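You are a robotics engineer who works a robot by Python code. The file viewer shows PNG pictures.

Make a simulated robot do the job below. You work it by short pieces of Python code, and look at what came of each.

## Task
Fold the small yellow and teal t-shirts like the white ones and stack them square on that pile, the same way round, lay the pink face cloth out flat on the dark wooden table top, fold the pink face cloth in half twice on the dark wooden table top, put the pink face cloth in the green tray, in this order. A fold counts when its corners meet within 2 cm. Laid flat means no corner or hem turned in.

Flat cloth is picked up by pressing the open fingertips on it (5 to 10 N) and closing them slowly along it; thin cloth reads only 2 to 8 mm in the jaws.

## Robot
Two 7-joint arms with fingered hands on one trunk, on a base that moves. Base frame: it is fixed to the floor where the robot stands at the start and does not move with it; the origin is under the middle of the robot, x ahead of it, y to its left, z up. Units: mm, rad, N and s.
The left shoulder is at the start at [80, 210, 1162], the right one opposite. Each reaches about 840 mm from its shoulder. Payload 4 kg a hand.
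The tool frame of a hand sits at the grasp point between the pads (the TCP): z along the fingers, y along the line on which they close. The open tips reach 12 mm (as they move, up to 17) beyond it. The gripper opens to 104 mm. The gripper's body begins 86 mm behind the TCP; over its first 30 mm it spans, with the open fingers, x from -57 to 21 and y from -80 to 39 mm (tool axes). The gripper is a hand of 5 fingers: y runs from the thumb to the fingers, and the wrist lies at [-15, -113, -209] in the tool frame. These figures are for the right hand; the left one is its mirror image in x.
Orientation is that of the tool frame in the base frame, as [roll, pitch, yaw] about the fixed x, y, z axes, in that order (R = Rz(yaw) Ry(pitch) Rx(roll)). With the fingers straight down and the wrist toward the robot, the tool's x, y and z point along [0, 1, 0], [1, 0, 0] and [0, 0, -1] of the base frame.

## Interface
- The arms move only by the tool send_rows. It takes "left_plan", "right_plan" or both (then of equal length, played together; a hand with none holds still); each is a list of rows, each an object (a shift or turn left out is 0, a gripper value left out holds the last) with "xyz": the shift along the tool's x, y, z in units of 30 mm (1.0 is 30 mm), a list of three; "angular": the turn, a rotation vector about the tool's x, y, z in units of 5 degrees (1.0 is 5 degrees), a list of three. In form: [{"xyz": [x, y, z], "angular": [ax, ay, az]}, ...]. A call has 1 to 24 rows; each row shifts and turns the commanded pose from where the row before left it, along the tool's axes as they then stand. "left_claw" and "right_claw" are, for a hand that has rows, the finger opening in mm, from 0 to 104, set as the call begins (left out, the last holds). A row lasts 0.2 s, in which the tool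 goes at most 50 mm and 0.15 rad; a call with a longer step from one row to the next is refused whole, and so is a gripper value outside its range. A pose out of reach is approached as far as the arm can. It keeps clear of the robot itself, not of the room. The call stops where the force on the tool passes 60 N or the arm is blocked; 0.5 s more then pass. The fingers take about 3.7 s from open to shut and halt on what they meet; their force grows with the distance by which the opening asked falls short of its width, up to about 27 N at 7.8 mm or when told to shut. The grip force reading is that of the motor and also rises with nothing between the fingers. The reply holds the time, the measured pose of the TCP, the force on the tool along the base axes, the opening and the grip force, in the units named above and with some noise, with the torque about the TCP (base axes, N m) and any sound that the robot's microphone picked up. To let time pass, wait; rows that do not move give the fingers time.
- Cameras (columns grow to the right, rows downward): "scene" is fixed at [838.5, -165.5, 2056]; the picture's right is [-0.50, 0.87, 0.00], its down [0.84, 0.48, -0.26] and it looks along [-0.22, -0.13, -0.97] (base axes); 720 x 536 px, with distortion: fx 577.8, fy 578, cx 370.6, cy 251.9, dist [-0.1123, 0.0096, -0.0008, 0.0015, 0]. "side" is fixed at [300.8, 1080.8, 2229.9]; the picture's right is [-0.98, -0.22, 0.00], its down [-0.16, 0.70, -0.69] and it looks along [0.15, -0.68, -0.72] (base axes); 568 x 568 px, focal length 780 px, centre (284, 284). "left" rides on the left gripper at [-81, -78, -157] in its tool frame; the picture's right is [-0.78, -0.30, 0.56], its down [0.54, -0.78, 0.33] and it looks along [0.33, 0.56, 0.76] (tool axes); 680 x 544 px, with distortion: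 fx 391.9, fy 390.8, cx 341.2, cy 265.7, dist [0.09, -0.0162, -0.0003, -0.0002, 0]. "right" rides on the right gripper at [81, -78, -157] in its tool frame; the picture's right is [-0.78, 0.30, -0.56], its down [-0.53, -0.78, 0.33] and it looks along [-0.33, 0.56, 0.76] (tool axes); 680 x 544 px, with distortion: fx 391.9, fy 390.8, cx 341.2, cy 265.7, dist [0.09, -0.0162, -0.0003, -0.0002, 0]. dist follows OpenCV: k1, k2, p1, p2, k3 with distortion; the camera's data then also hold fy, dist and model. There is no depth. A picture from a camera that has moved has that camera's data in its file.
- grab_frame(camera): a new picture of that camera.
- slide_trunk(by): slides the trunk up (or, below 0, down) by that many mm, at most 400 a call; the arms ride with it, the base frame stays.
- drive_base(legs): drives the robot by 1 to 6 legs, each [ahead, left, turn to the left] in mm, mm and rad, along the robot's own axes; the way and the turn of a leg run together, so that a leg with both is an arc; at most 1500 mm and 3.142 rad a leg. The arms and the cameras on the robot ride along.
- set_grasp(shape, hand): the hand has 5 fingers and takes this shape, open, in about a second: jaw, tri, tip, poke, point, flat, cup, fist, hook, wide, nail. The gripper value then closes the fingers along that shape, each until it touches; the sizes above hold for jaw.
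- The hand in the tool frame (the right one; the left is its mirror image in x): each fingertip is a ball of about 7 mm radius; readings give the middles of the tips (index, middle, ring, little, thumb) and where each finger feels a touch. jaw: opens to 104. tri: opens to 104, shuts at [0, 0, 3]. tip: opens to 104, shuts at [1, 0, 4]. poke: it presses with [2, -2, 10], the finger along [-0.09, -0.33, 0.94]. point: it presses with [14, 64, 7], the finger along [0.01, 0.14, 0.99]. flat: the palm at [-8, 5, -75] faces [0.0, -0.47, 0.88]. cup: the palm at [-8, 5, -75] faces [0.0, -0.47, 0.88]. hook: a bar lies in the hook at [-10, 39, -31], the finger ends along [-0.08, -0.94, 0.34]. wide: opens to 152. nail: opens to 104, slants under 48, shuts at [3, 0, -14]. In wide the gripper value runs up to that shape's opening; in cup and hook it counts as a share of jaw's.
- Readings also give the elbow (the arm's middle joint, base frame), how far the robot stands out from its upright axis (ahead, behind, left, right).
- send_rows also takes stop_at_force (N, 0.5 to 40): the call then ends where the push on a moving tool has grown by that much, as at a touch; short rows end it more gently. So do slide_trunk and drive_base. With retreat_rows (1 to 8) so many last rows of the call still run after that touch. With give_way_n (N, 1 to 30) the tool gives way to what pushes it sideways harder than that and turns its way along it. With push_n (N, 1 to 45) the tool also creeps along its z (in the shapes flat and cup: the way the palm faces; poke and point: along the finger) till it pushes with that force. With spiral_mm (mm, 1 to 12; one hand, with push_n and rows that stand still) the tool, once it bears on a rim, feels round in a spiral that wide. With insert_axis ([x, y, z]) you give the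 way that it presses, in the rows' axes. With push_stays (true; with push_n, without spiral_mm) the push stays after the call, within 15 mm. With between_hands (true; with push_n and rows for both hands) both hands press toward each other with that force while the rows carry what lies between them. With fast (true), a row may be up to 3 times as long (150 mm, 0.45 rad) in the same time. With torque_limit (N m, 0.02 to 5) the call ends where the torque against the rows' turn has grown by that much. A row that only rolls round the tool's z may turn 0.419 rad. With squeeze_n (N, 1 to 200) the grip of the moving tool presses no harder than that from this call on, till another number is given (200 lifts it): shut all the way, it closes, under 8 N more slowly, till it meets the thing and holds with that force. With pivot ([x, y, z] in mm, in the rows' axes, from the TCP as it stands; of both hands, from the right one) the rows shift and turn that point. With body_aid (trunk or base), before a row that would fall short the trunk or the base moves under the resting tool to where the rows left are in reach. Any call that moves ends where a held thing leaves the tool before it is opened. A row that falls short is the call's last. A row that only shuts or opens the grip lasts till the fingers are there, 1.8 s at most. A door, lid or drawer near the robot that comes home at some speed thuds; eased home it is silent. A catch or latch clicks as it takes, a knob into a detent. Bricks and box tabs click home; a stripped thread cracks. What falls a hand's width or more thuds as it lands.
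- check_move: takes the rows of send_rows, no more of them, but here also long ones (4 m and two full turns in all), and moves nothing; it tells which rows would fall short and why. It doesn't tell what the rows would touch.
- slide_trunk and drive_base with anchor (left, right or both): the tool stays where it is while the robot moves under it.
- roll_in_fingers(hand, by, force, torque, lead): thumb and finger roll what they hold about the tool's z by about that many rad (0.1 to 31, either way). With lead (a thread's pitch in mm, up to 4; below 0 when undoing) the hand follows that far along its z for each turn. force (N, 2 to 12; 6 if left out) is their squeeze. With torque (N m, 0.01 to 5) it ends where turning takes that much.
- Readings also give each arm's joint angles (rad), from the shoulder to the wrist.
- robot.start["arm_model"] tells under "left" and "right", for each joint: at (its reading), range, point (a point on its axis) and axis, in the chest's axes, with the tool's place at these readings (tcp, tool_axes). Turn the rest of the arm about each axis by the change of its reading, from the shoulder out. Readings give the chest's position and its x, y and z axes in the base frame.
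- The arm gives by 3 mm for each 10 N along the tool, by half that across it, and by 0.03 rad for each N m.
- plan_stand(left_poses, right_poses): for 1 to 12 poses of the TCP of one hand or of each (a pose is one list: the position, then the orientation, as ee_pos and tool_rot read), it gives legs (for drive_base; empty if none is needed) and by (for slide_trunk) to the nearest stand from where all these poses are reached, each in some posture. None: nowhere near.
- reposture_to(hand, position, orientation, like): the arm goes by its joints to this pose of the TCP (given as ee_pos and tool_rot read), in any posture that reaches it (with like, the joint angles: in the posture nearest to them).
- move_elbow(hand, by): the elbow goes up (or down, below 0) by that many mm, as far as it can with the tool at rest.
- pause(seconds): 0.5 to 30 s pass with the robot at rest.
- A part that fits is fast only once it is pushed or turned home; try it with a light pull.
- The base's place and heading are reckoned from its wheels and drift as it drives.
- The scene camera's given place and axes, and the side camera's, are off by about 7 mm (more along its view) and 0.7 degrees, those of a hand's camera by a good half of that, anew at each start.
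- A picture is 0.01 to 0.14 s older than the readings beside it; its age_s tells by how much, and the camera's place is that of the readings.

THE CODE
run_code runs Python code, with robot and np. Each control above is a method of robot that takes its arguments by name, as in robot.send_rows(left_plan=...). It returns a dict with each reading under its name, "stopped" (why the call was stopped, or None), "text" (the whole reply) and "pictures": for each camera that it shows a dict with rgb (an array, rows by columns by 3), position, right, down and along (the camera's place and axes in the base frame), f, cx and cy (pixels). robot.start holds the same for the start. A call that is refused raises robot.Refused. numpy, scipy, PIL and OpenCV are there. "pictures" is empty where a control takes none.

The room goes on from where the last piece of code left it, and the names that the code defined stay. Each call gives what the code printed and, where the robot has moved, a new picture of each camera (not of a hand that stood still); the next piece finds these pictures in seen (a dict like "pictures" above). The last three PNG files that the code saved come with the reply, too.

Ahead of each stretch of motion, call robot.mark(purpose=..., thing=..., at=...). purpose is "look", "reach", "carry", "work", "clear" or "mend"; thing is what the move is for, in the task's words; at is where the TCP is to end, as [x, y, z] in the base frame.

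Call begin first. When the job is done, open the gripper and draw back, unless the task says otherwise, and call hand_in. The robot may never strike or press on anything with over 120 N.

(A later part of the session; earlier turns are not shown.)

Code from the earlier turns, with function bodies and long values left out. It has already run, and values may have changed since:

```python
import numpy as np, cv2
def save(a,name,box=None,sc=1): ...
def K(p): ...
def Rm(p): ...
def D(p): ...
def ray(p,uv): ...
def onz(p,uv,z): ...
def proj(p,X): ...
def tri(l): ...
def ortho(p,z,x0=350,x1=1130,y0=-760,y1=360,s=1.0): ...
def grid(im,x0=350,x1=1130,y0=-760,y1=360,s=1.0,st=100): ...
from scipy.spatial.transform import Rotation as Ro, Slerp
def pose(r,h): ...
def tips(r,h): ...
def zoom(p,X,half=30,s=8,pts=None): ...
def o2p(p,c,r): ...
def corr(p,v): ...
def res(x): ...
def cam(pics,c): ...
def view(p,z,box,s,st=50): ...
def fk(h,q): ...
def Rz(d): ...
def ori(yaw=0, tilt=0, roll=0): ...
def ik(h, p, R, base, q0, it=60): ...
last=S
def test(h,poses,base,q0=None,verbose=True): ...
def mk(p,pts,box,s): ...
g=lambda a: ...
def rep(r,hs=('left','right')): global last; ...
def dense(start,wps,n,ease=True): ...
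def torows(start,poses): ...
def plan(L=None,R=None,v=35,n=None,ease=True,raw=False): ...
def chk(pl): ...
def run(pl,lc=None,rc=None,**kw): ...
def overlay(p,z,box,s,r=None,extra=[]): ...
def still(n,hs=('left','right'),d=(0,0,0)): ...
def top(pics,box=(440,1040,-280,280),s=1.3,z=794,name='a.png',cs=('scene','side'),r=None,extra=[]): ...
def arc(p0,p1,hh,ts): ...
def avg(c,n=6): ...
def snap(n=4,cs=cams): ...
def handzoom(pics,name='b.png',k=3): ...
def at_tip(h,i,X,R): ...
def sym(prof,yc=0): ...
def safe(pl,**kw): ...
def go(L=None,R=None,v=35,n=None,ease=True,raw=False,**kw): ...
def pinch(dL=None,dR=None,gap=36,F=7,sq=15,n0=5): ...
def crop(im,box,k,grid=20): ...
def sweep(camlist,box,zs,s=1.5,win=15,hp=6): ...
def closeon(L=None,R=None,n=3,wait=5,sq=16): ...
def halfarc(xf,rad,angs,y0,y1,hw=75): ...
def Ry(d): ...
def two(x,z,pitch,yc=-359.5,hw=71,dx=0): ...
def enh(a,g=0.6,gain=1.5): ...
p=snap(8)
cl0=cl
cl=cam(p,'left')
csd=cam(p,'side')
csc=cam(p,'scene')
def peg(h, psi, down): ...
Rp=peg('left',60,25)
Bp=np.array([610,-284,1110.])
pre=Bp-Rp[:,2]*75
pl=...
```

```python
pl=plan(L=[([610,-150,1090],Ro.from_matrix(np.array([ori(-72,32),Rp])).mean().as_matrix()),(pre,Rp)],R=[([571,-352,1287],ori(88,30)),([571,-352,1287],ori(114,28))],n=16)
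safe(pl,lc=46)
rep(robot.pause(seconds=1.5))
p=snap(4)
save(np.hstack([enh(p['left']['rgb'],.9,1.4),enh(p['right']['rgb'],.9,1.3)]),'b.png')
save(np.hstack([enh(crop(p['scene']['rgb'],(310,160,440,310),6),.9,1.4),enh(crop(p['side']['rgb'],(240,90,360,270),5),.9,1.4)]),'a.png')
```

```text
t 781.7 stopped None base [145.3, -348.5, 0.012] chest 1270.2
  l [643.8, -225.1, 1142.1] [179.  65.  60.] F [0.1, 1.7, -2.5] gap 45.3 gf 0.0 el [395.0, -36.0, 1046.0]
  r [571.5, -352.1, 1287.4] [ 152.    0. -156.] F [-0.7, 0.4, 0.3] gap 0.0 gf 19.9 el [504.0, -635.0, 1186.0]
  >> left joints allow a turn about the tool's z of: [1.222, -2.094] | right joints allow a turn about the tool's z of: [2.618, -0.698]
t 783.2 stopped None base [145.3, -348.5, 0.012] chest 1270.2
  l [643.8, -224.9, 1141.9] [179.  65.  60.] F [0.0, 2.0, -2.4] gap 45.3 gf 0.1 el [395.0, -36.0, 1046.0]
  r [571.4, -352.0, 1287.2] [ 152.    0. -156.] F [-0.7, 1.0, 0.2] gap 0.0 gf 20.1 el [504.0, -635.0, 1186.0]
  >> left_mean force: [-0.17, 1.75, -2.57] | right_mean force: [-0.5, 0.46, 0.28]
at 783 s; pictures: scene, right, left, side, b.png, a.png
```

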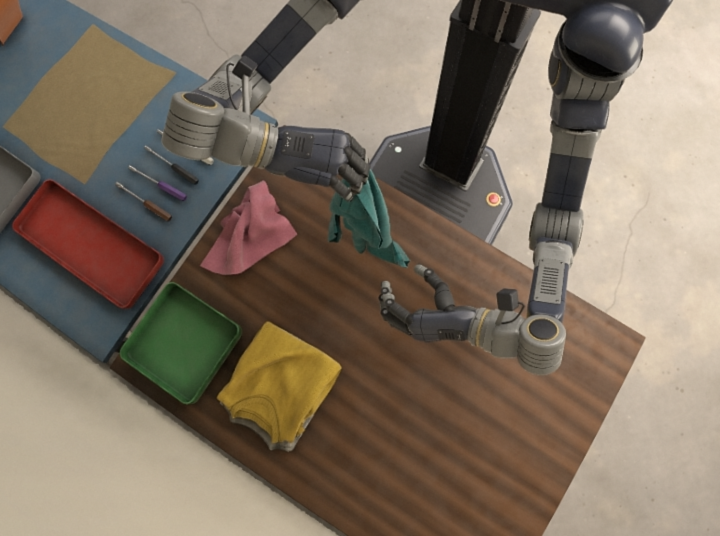

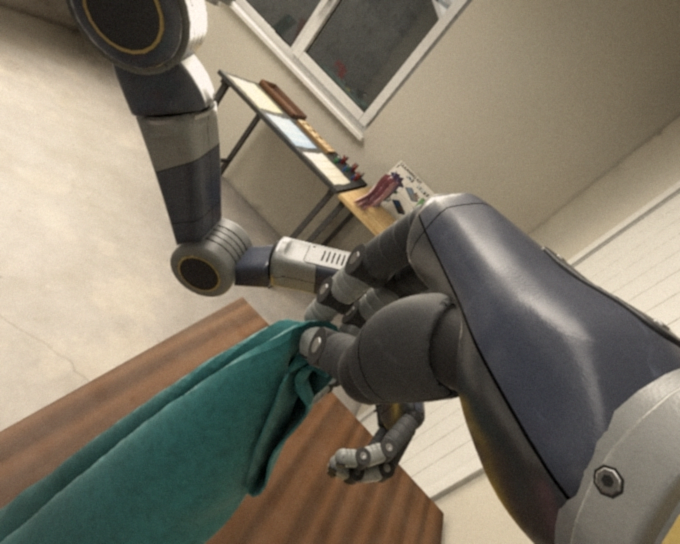

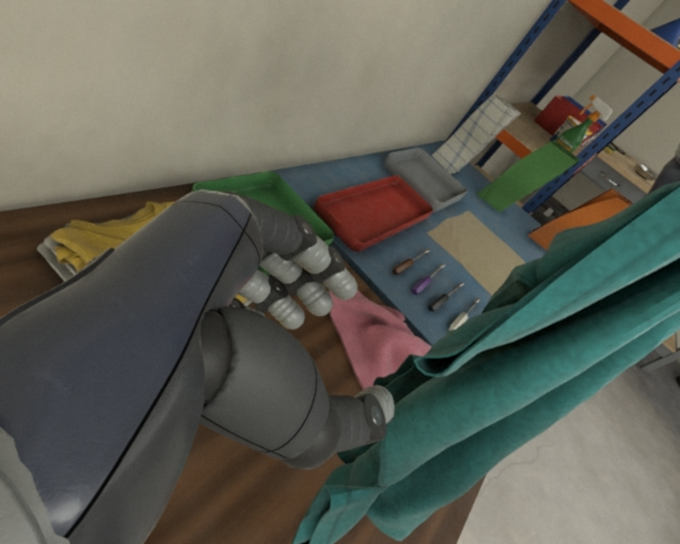

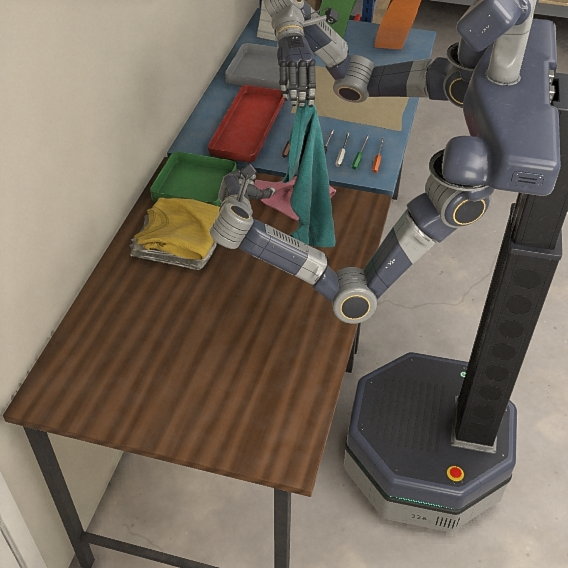

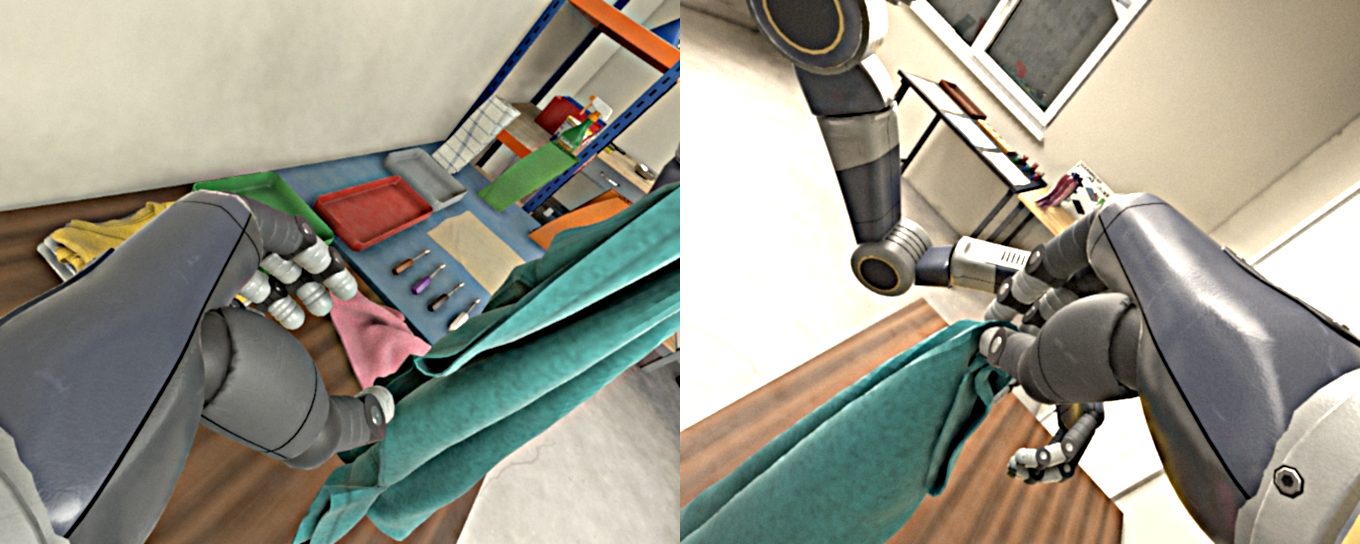

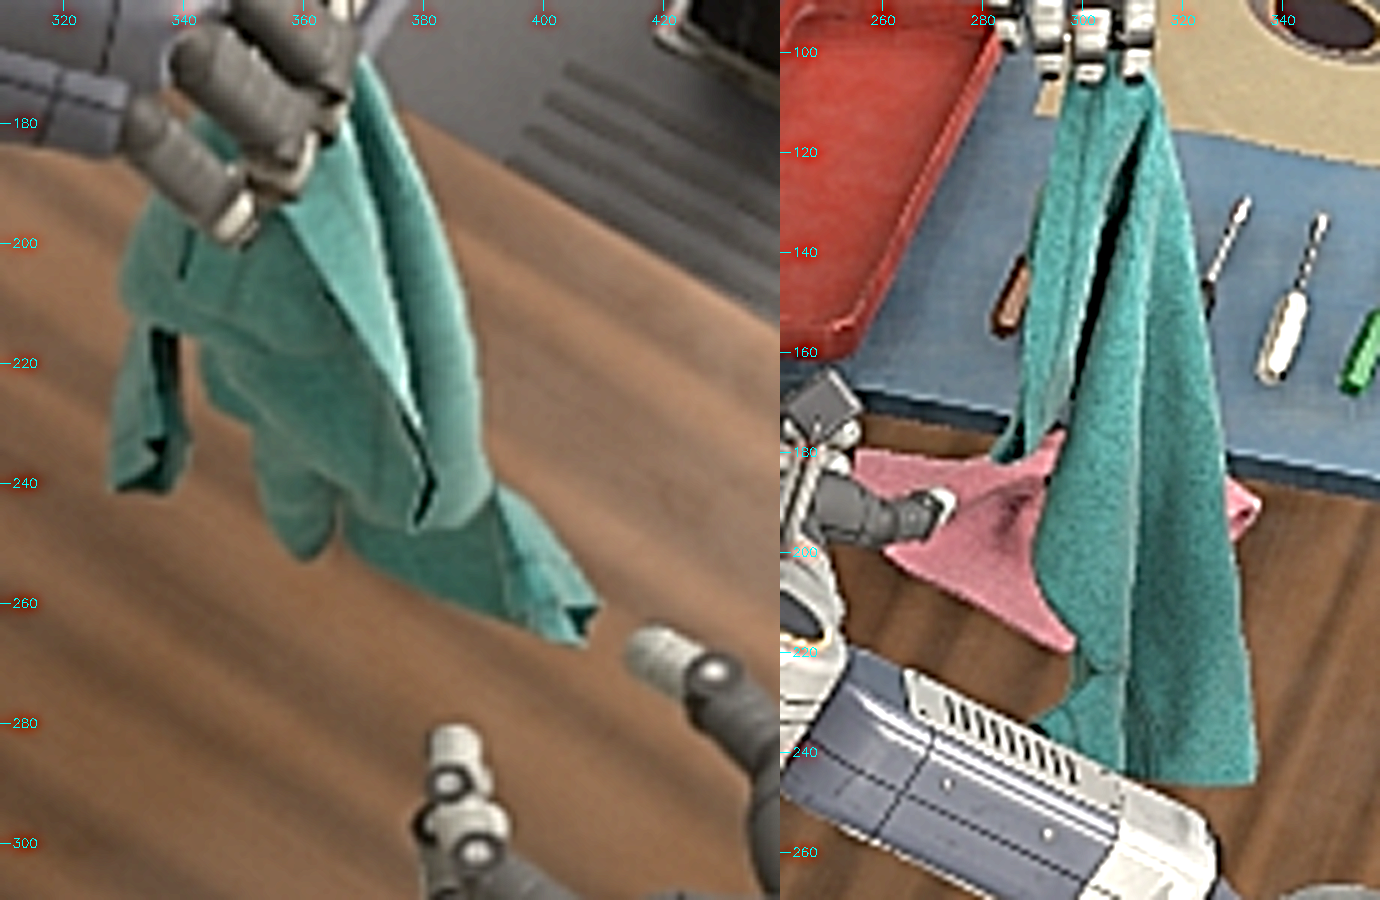

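```python
cl,cr,csc,csd=[cam(p,c) for c in('left','right','scene','side')]
print('B tip',tri([(cl,(414,358)),(csc,(378,246)),(csd,(282,181))]),tri([(cl,(414,358)),(csd,(282,181))]))
print('B tip2',tri([(cl,(428,375)),(csd,(288,181))]))
print('loop top',tri([(cl,(452,361)),(csc,(382,239)),(csd,(288,174))]))
save(enh(crop(p['left']['rgb'],(330,230,580,440),4.4),.9,1.7),'b.png')
```

```text
B tip (array([ 608.7, -296.1, 1104.9]), [3.6, 3.6, 1.4]) (array([ 610.8, -300.2, 1100.7]), [1.9, 1.9])
B tip2 (array([ 597. , -299.6, 1101.8]), [3.5, 3.5])
loop top (array([ 596.1, -294.6, 1126.8]), [2.4, 0.5, 2.8])
at 783 s; pictures: b.png
```

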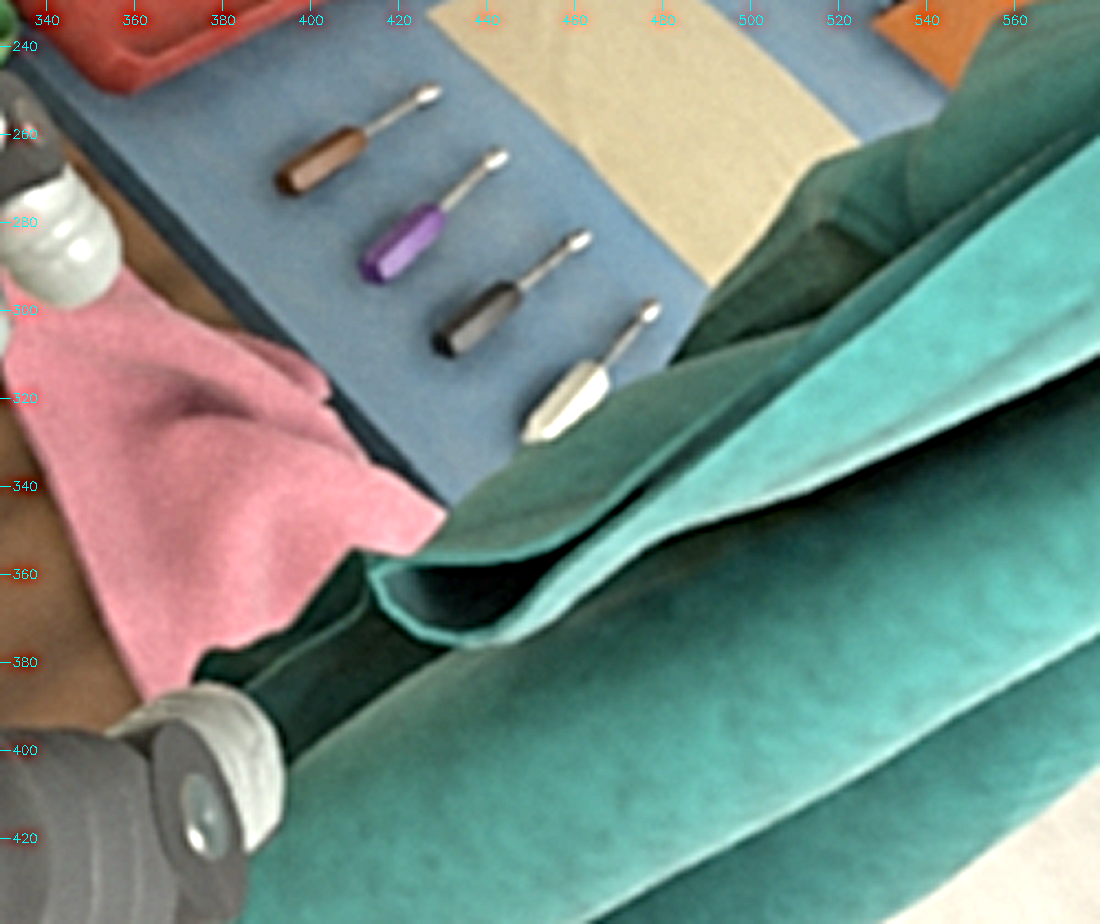

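```python
T=np.array([595,-312,1112.])+Rp[:,1]*3
go(L=[(T-Rp[:,2]*40,Rp),(T,Rp)],v=16,lc=28)
p=snap(3)
save(enh(crop(p['left']['rgb'],(260,220,520,440),4),.9,1.6),'b.png')
save(np.hstack([enh(crop(p['scene']['rgb'],(340,200,430,300),7),.9,1.4),enh(crop(p['side']['rgb'],(250,130,340,230),7),.9,1.4)]),'a.png')
```

```text
t 785.4 stopped None base [145.3, -348.5, 0.012] chest 1270.2
  l [597.6, -313.5, 1112.3] [-180.   65.   61.] F [1.4, 1.7, -2.6] gap 27.6 gf 0.1 el [354.0, -74.0, 1008.0]
  >> left joints allow a turn about the tool's z of: [1.571, -2.618]
at 787 s; pictures: scene, left, side, b.png, a.png
```

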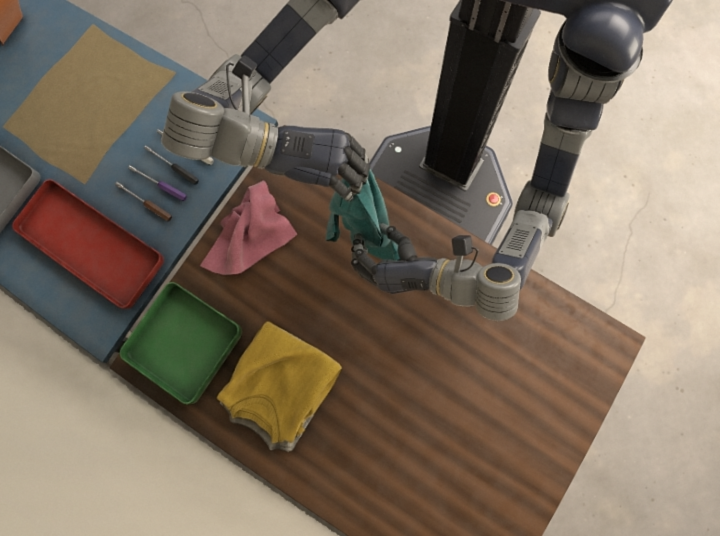

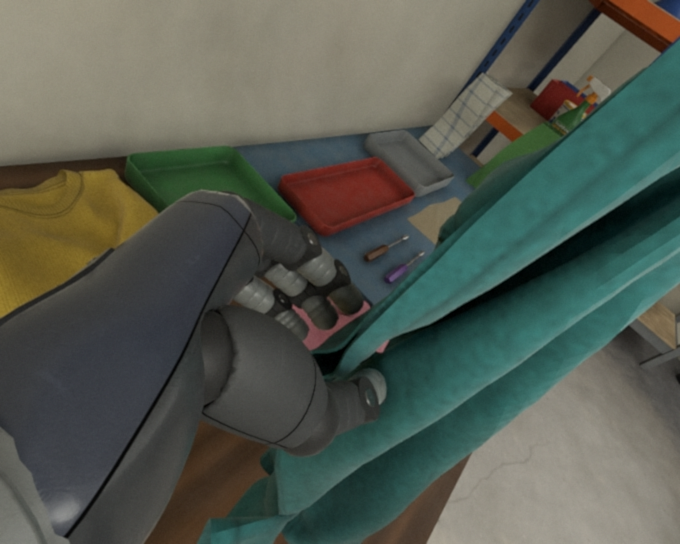

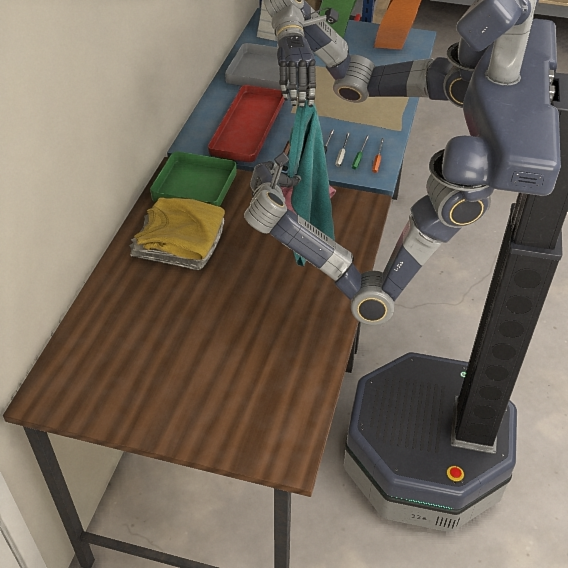

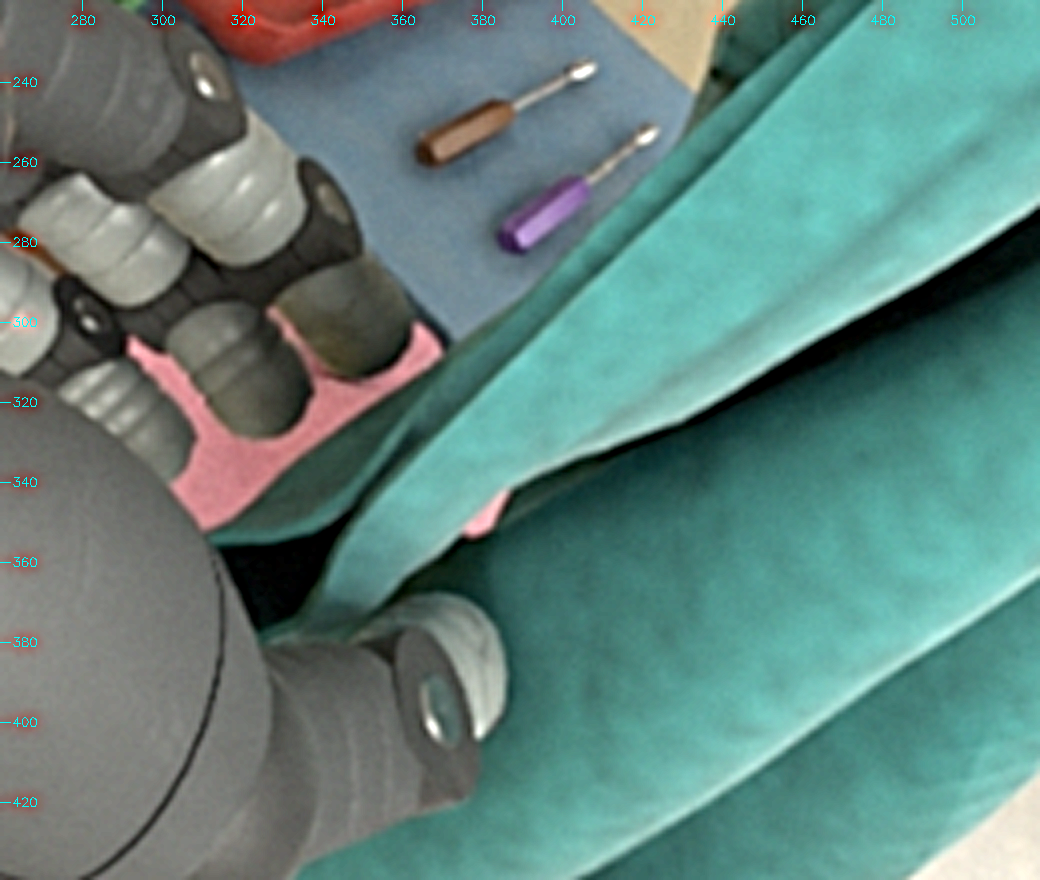

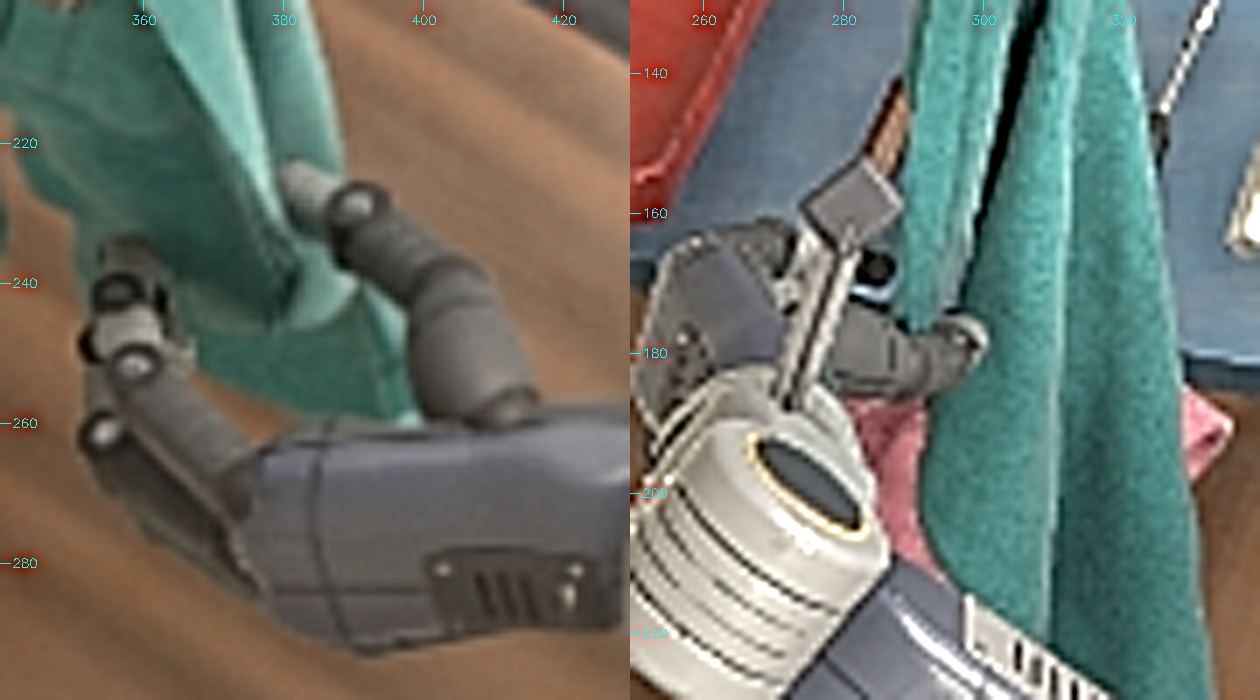

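```python
r=closeon(L=tuple(-Rp[:,1]*3+np.array([0,0,2])),n=3,wait=4,sq=20)
p=snap(3)
save(enh(crop(p['left']['rgb'],(260,220,520,440),4),.9,1.6),'b.png')
```

```text
t 790.0 stopped None base [145.3, -348.5, 0.012] chest 1270.2
  l [595.8, -311.8, 1113.9] [-180.   65.   61.] F [1.2, 0.5, -2.8] gap 0.0 gf 19.8 el [354.0, -74.0, 1007.0]
  >> left_mean force: [1.12, 0.4, -2.71] | right_mean force: [-0.78, 0.08, -0.48] | left joints allow a turn about the tool's z of: [1.745, -2.618]
left tips y [3.9, -0.6, 0.6, 2.6, -9.1]
at 791 s; pictures: scene, left, side, b.png
```

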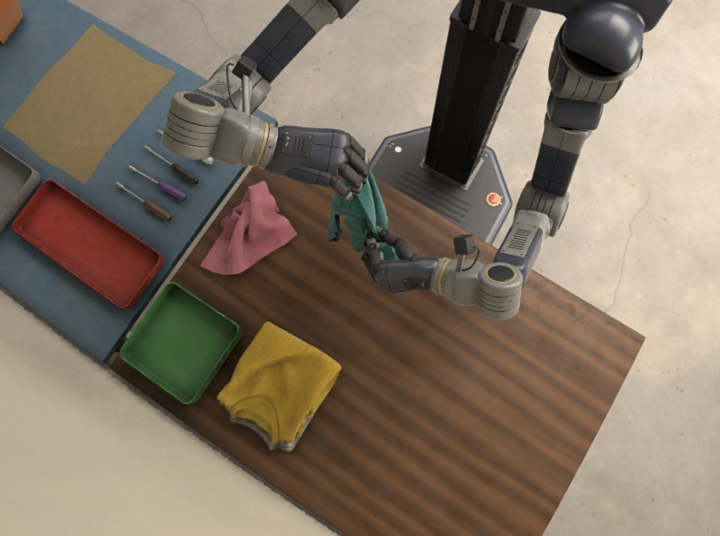

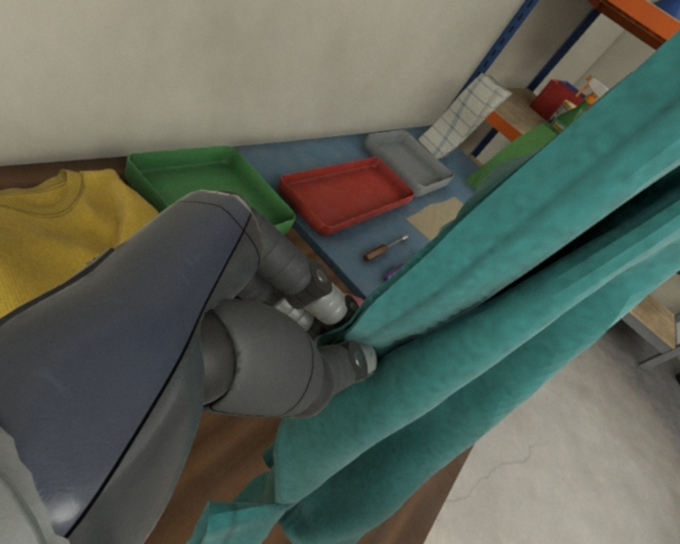

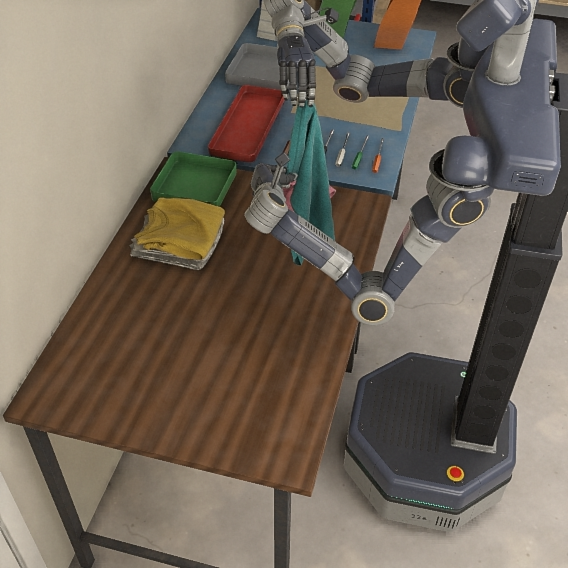

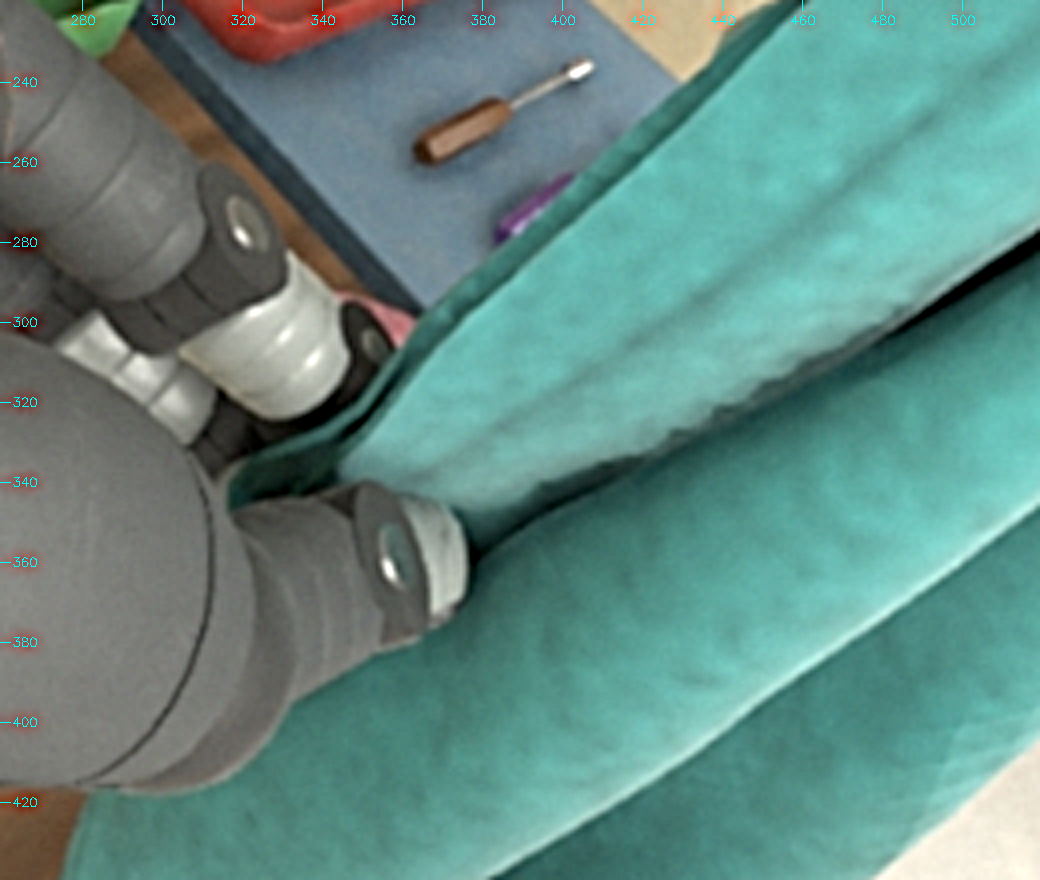

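```python
robot.mark(purpose='work',thing='teal t-shirt',at=[575,-255,1280])
RLh=ori(-25,25,-15)
def mid(a,b,t):
    return a@Ro.from_rotvec(Ro.from_matrix(a.T@b).as_rotvec()*t).as_matrix()
go(L=[([595,-265,1160],mid(Rp,RLh,.3)),([582,-250,1225],mid(Rp,RLh,.7)),([575,-255,1280],RLh)],R=[([572,-380,1285],ori(100,28)),([574,-410,1283],ori(85,28)),([575,-428,1280],ori(72,28))],v=22)
print([t[1] for t in last['left_fingertips']],[t[1] for t in last['right_fingertips']])
p=snap(4)
save(np.hstack([enh(p['left']['rgb'],.9,1.4),enh(p['right']['rgb'],.9,1.3)]),'b.png')
save(np.hstack([enh(crop(p['scene']['rgb'],(260,130,450,320),4.5),.9,1.4),enh(crop(p['side']['rgb'],(240,80,370,270),4.5),.9,1.4)]),'a.png')
```

```text
t 793.7 stopped None base [145.3, -348.5, 0.012] chest 1269.6
  l [574.2, -253.8, 1280.4] [154.  14.  58.] F [-0.5, -0.3, -2.8] gap 0.0 gf 19.9 el [447.0, 16.0, 1139.0]
  r [573.9, -427.1, 1280.0] [152.   0. 162.] F [0.6, 3.5, -1.3] gap 0.0 gf 20.3 el [442.0, -721.0, 1141.0]
  >> left joints allow a turn about the tool's z of: [2.618, -1.222] | right joints allow a turn about the tool's z of: [1.92, -1.745]
[3.9, -0.6, 0.6, 2.6, -8.1] [10.2, 2.1, 0.0, 0.8, -3.5]
at 796 s; pictures: scene, right, left, side, b.png, a.png
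```

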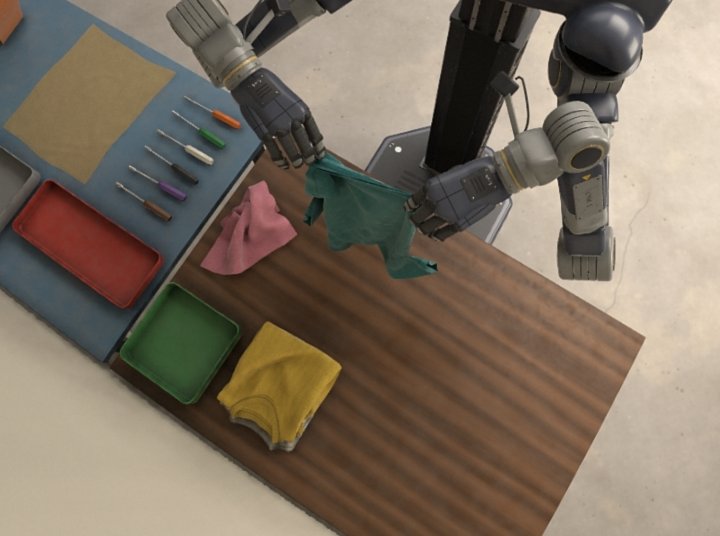

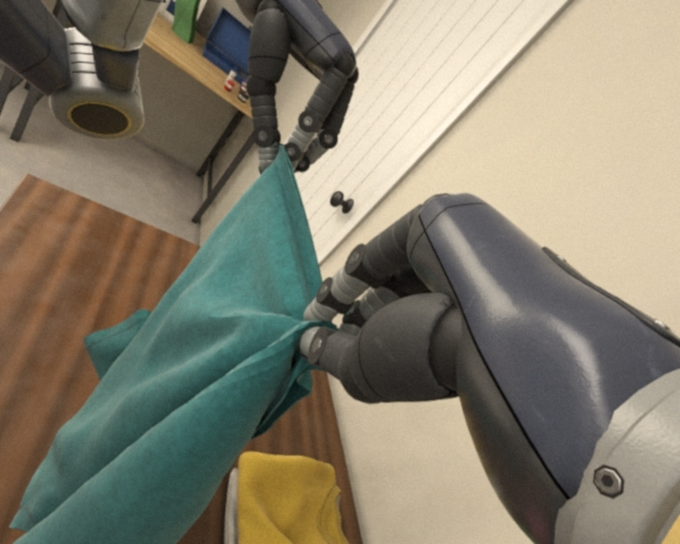

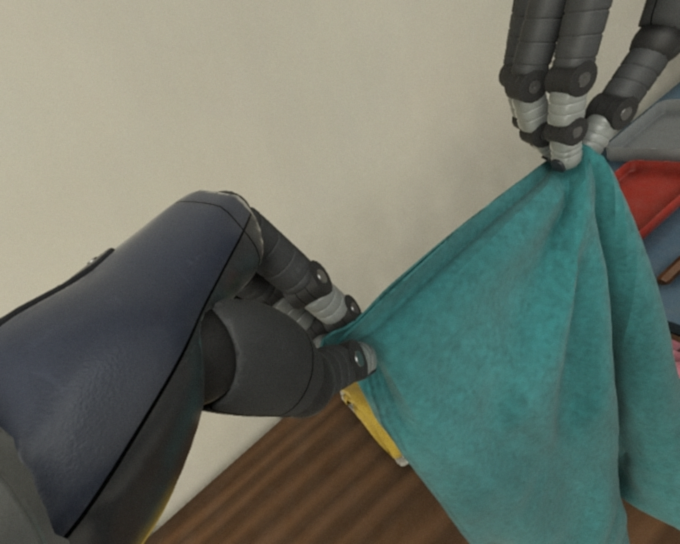

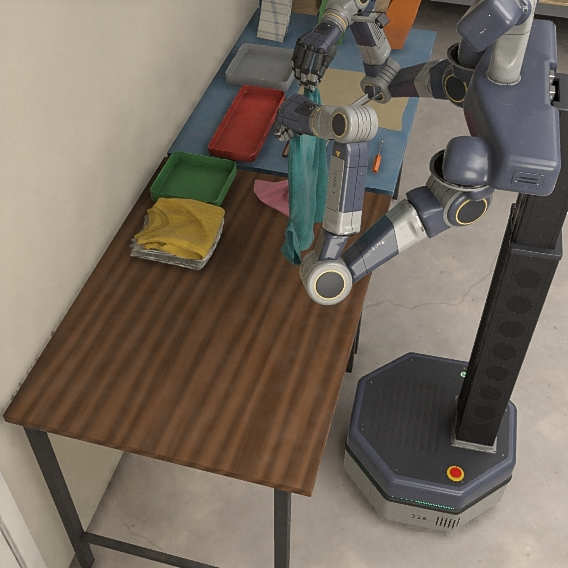

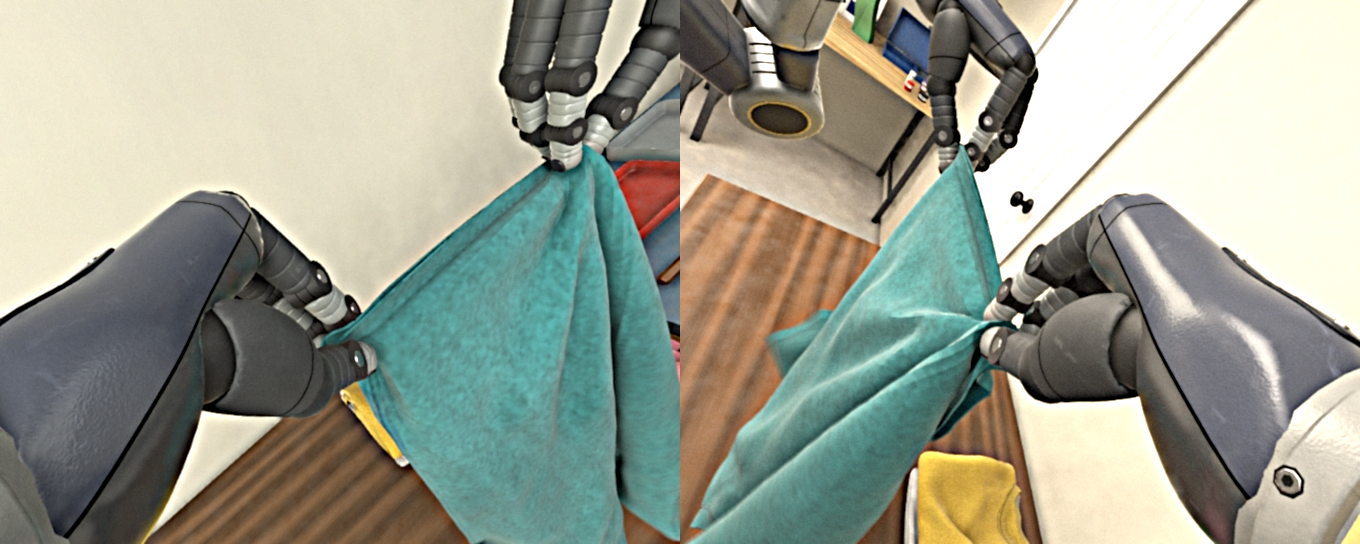

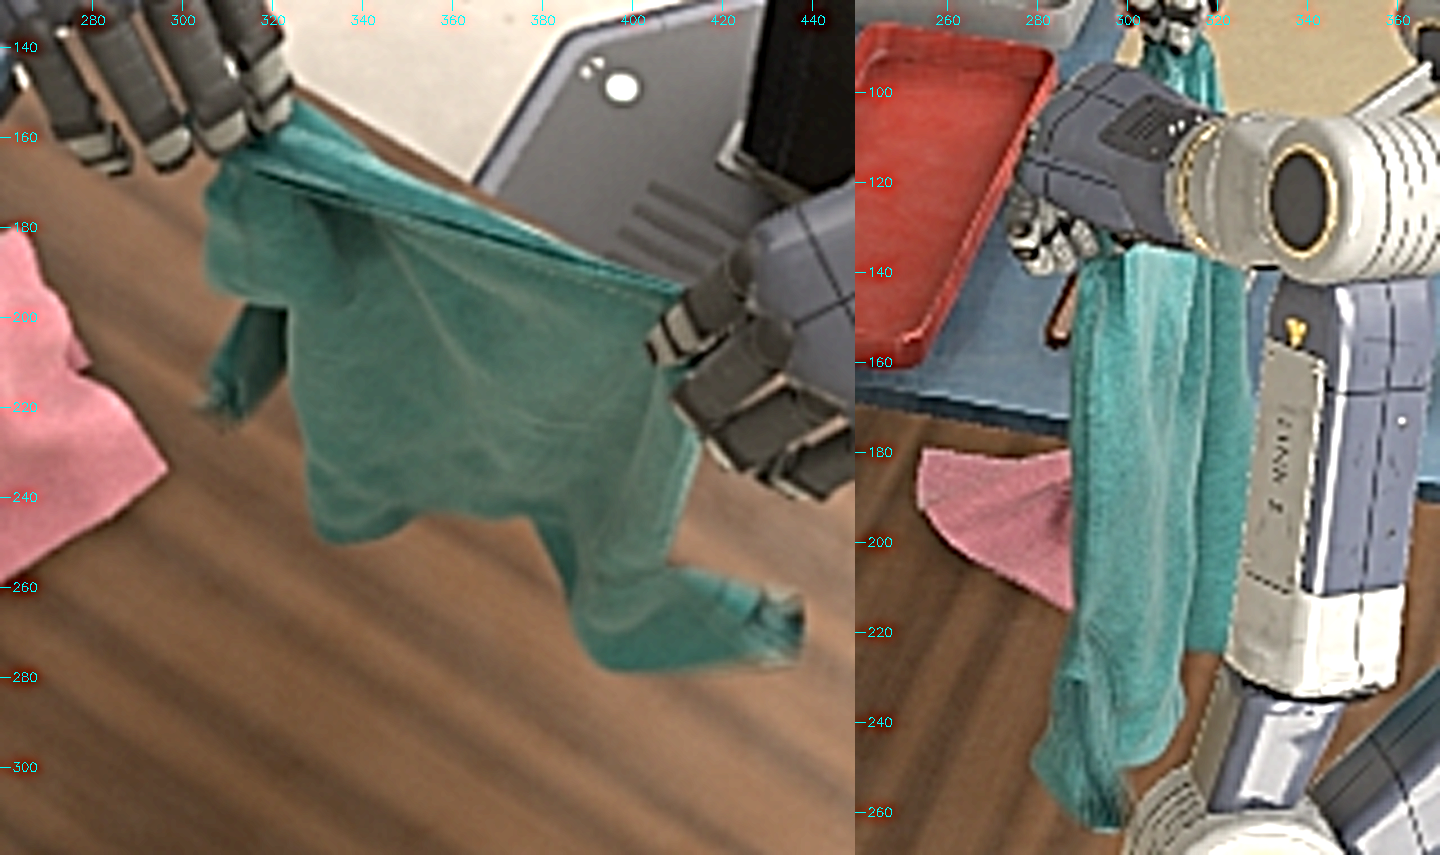

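```python
rep(robot.pause(seconds=1.0))
p=snap(10)
save(np.hstack([enh(crop(p['scene']['rgb'],(310,190,420,290),8),.9,1.8),enh(crop(p['right']['rgb'],(0,384,130,544),5),.9,1.7)]),'a.png')
```

```text
t 799.2 stopped None base [145.3, -348.5, 0.012] chest 1269.6
  l [574.3, -253.8, 1280.4] [154.  14.  58.] F [-0.7, 0.6, -2.4] gap 0.0 gf 20.0 el [447.0, 16.0, 1139.0]
  r [574.1, -427.3, 1279.6] [152.   0. 162.] F [0.7, 2.8, -1.1] gap 0.0 gf 19.9 el [442.0, -721.0, 1141.0]
  >> left_mean force: [-0.59, 0.47, -2.36] | right_mean force: [0.91, 2.77, -1.07]
at 799 s; pictures: scene, side, a.png
```

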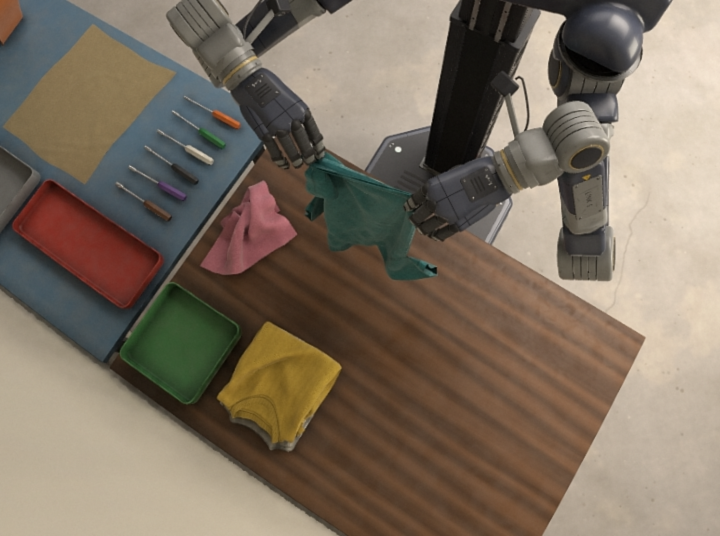

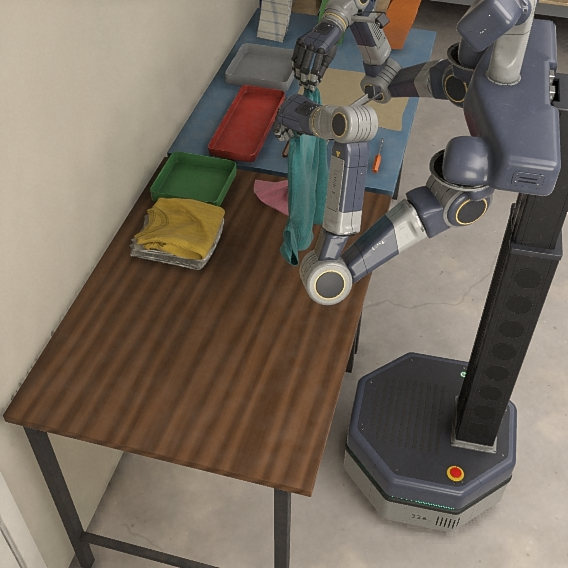

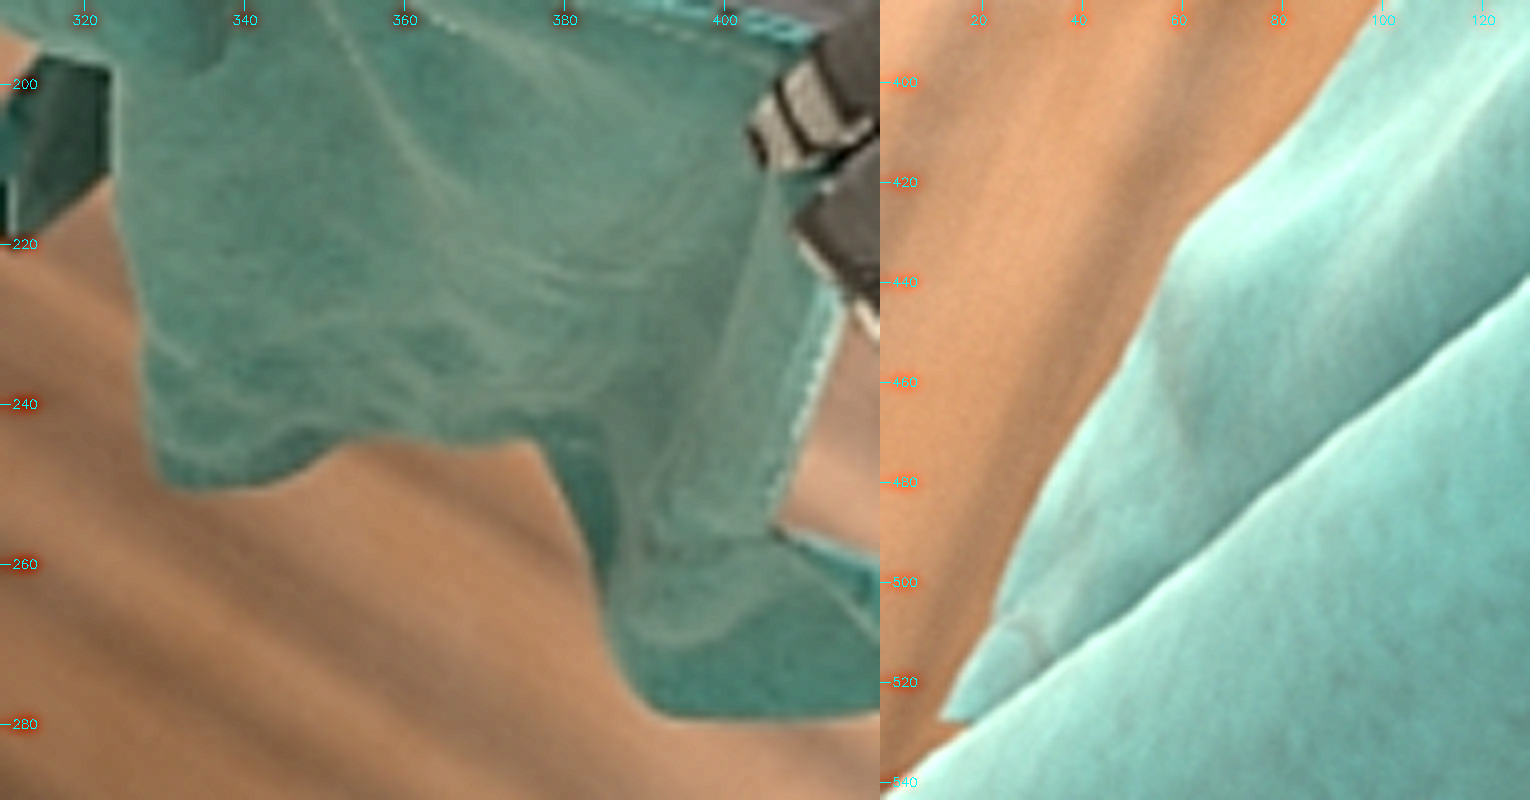

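```python
print(tri([(cam(p,'right'),(12,527)),(cam(p,'side'),(311,240))]))
def hcam_uv(h,pos,R,X):
    sx=-1 if h=='left' else 1
    o=np.array(pos)+R@np.array([81*sx,-78,-157.])
    r_=R@np.array([-.78,.30*sx,-.56*sx]); d_=R@np.array([-.535*sx,-.78,.33]); a_=R@np.array([-.33*sx,.56,.76])
    v=np.array(X)-o; return (341+392*(v@r_)/(v@a_)).round(),(266+391*(v@d_)/(v@a_)).round(),o.round()
for a in[(-25,25,-15),(-45,20,-10),(-55,15,0),(-60,15,-15),(-45,10,-15),(-65,20,0)]:
    print(a,hcam_uv('left',[575,-254,1280],ori(*a),[545,-345,890]))
```

```text
(array([ 544. , -358.4,  880. ]), [2.6, 2.6])
(-25, 25, -15) (np.float64(600.0), np.float64(548.0), array([ 429., -227., 1403.]))
(-45, 20, -10) (np.float64(581.0), np.float64(472.0), array([ 445., -199., 1412.]))
(-55, 15, 0) (np.float64(605.0), np.float64(408.0), array([ 442., -205., 1411.]))
(-60, 15, -15) (np.float64(513.0), np.float64(440.0), array([ 482., -169., 1427.]))
(-45, 10, -15) (np.float64(517.0), np.float64(424.0), array([ 473., -205., 1436.]))
(-65, 20, 0) (np.float64(609.0), np.float64(432.0), array([ 448., -173., 1401.]))
at 799 s; pictures: none, as the robot has not moved
```

```python
robot.mark(purpose='look',thing='teal t-shirt',at=[575,-254,1280])
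go(L=[([575,-254,1280],ori(-50,16,-4))],v=20)
p=snap(8)
save(enh(crop(p['left']['rgb'],(440,280,680,520),4.4),.9,1.6),'a.png')
```

```text
t 800.7 stopped None base [145.3, -348.5, 0.012] chest 1271.0
  l [575.5, -253.8, 1279.9] [164.   4.  39.] F [-0.1, -0.4, -0.8] gap 0.0 gf 20.0 el [453.0, 39.0, 1189.0]
  >> left joints allow a turn about the tool's z of: [1.92, -1.222]
at 802 s; pictures: scene, left, side, a.png
```

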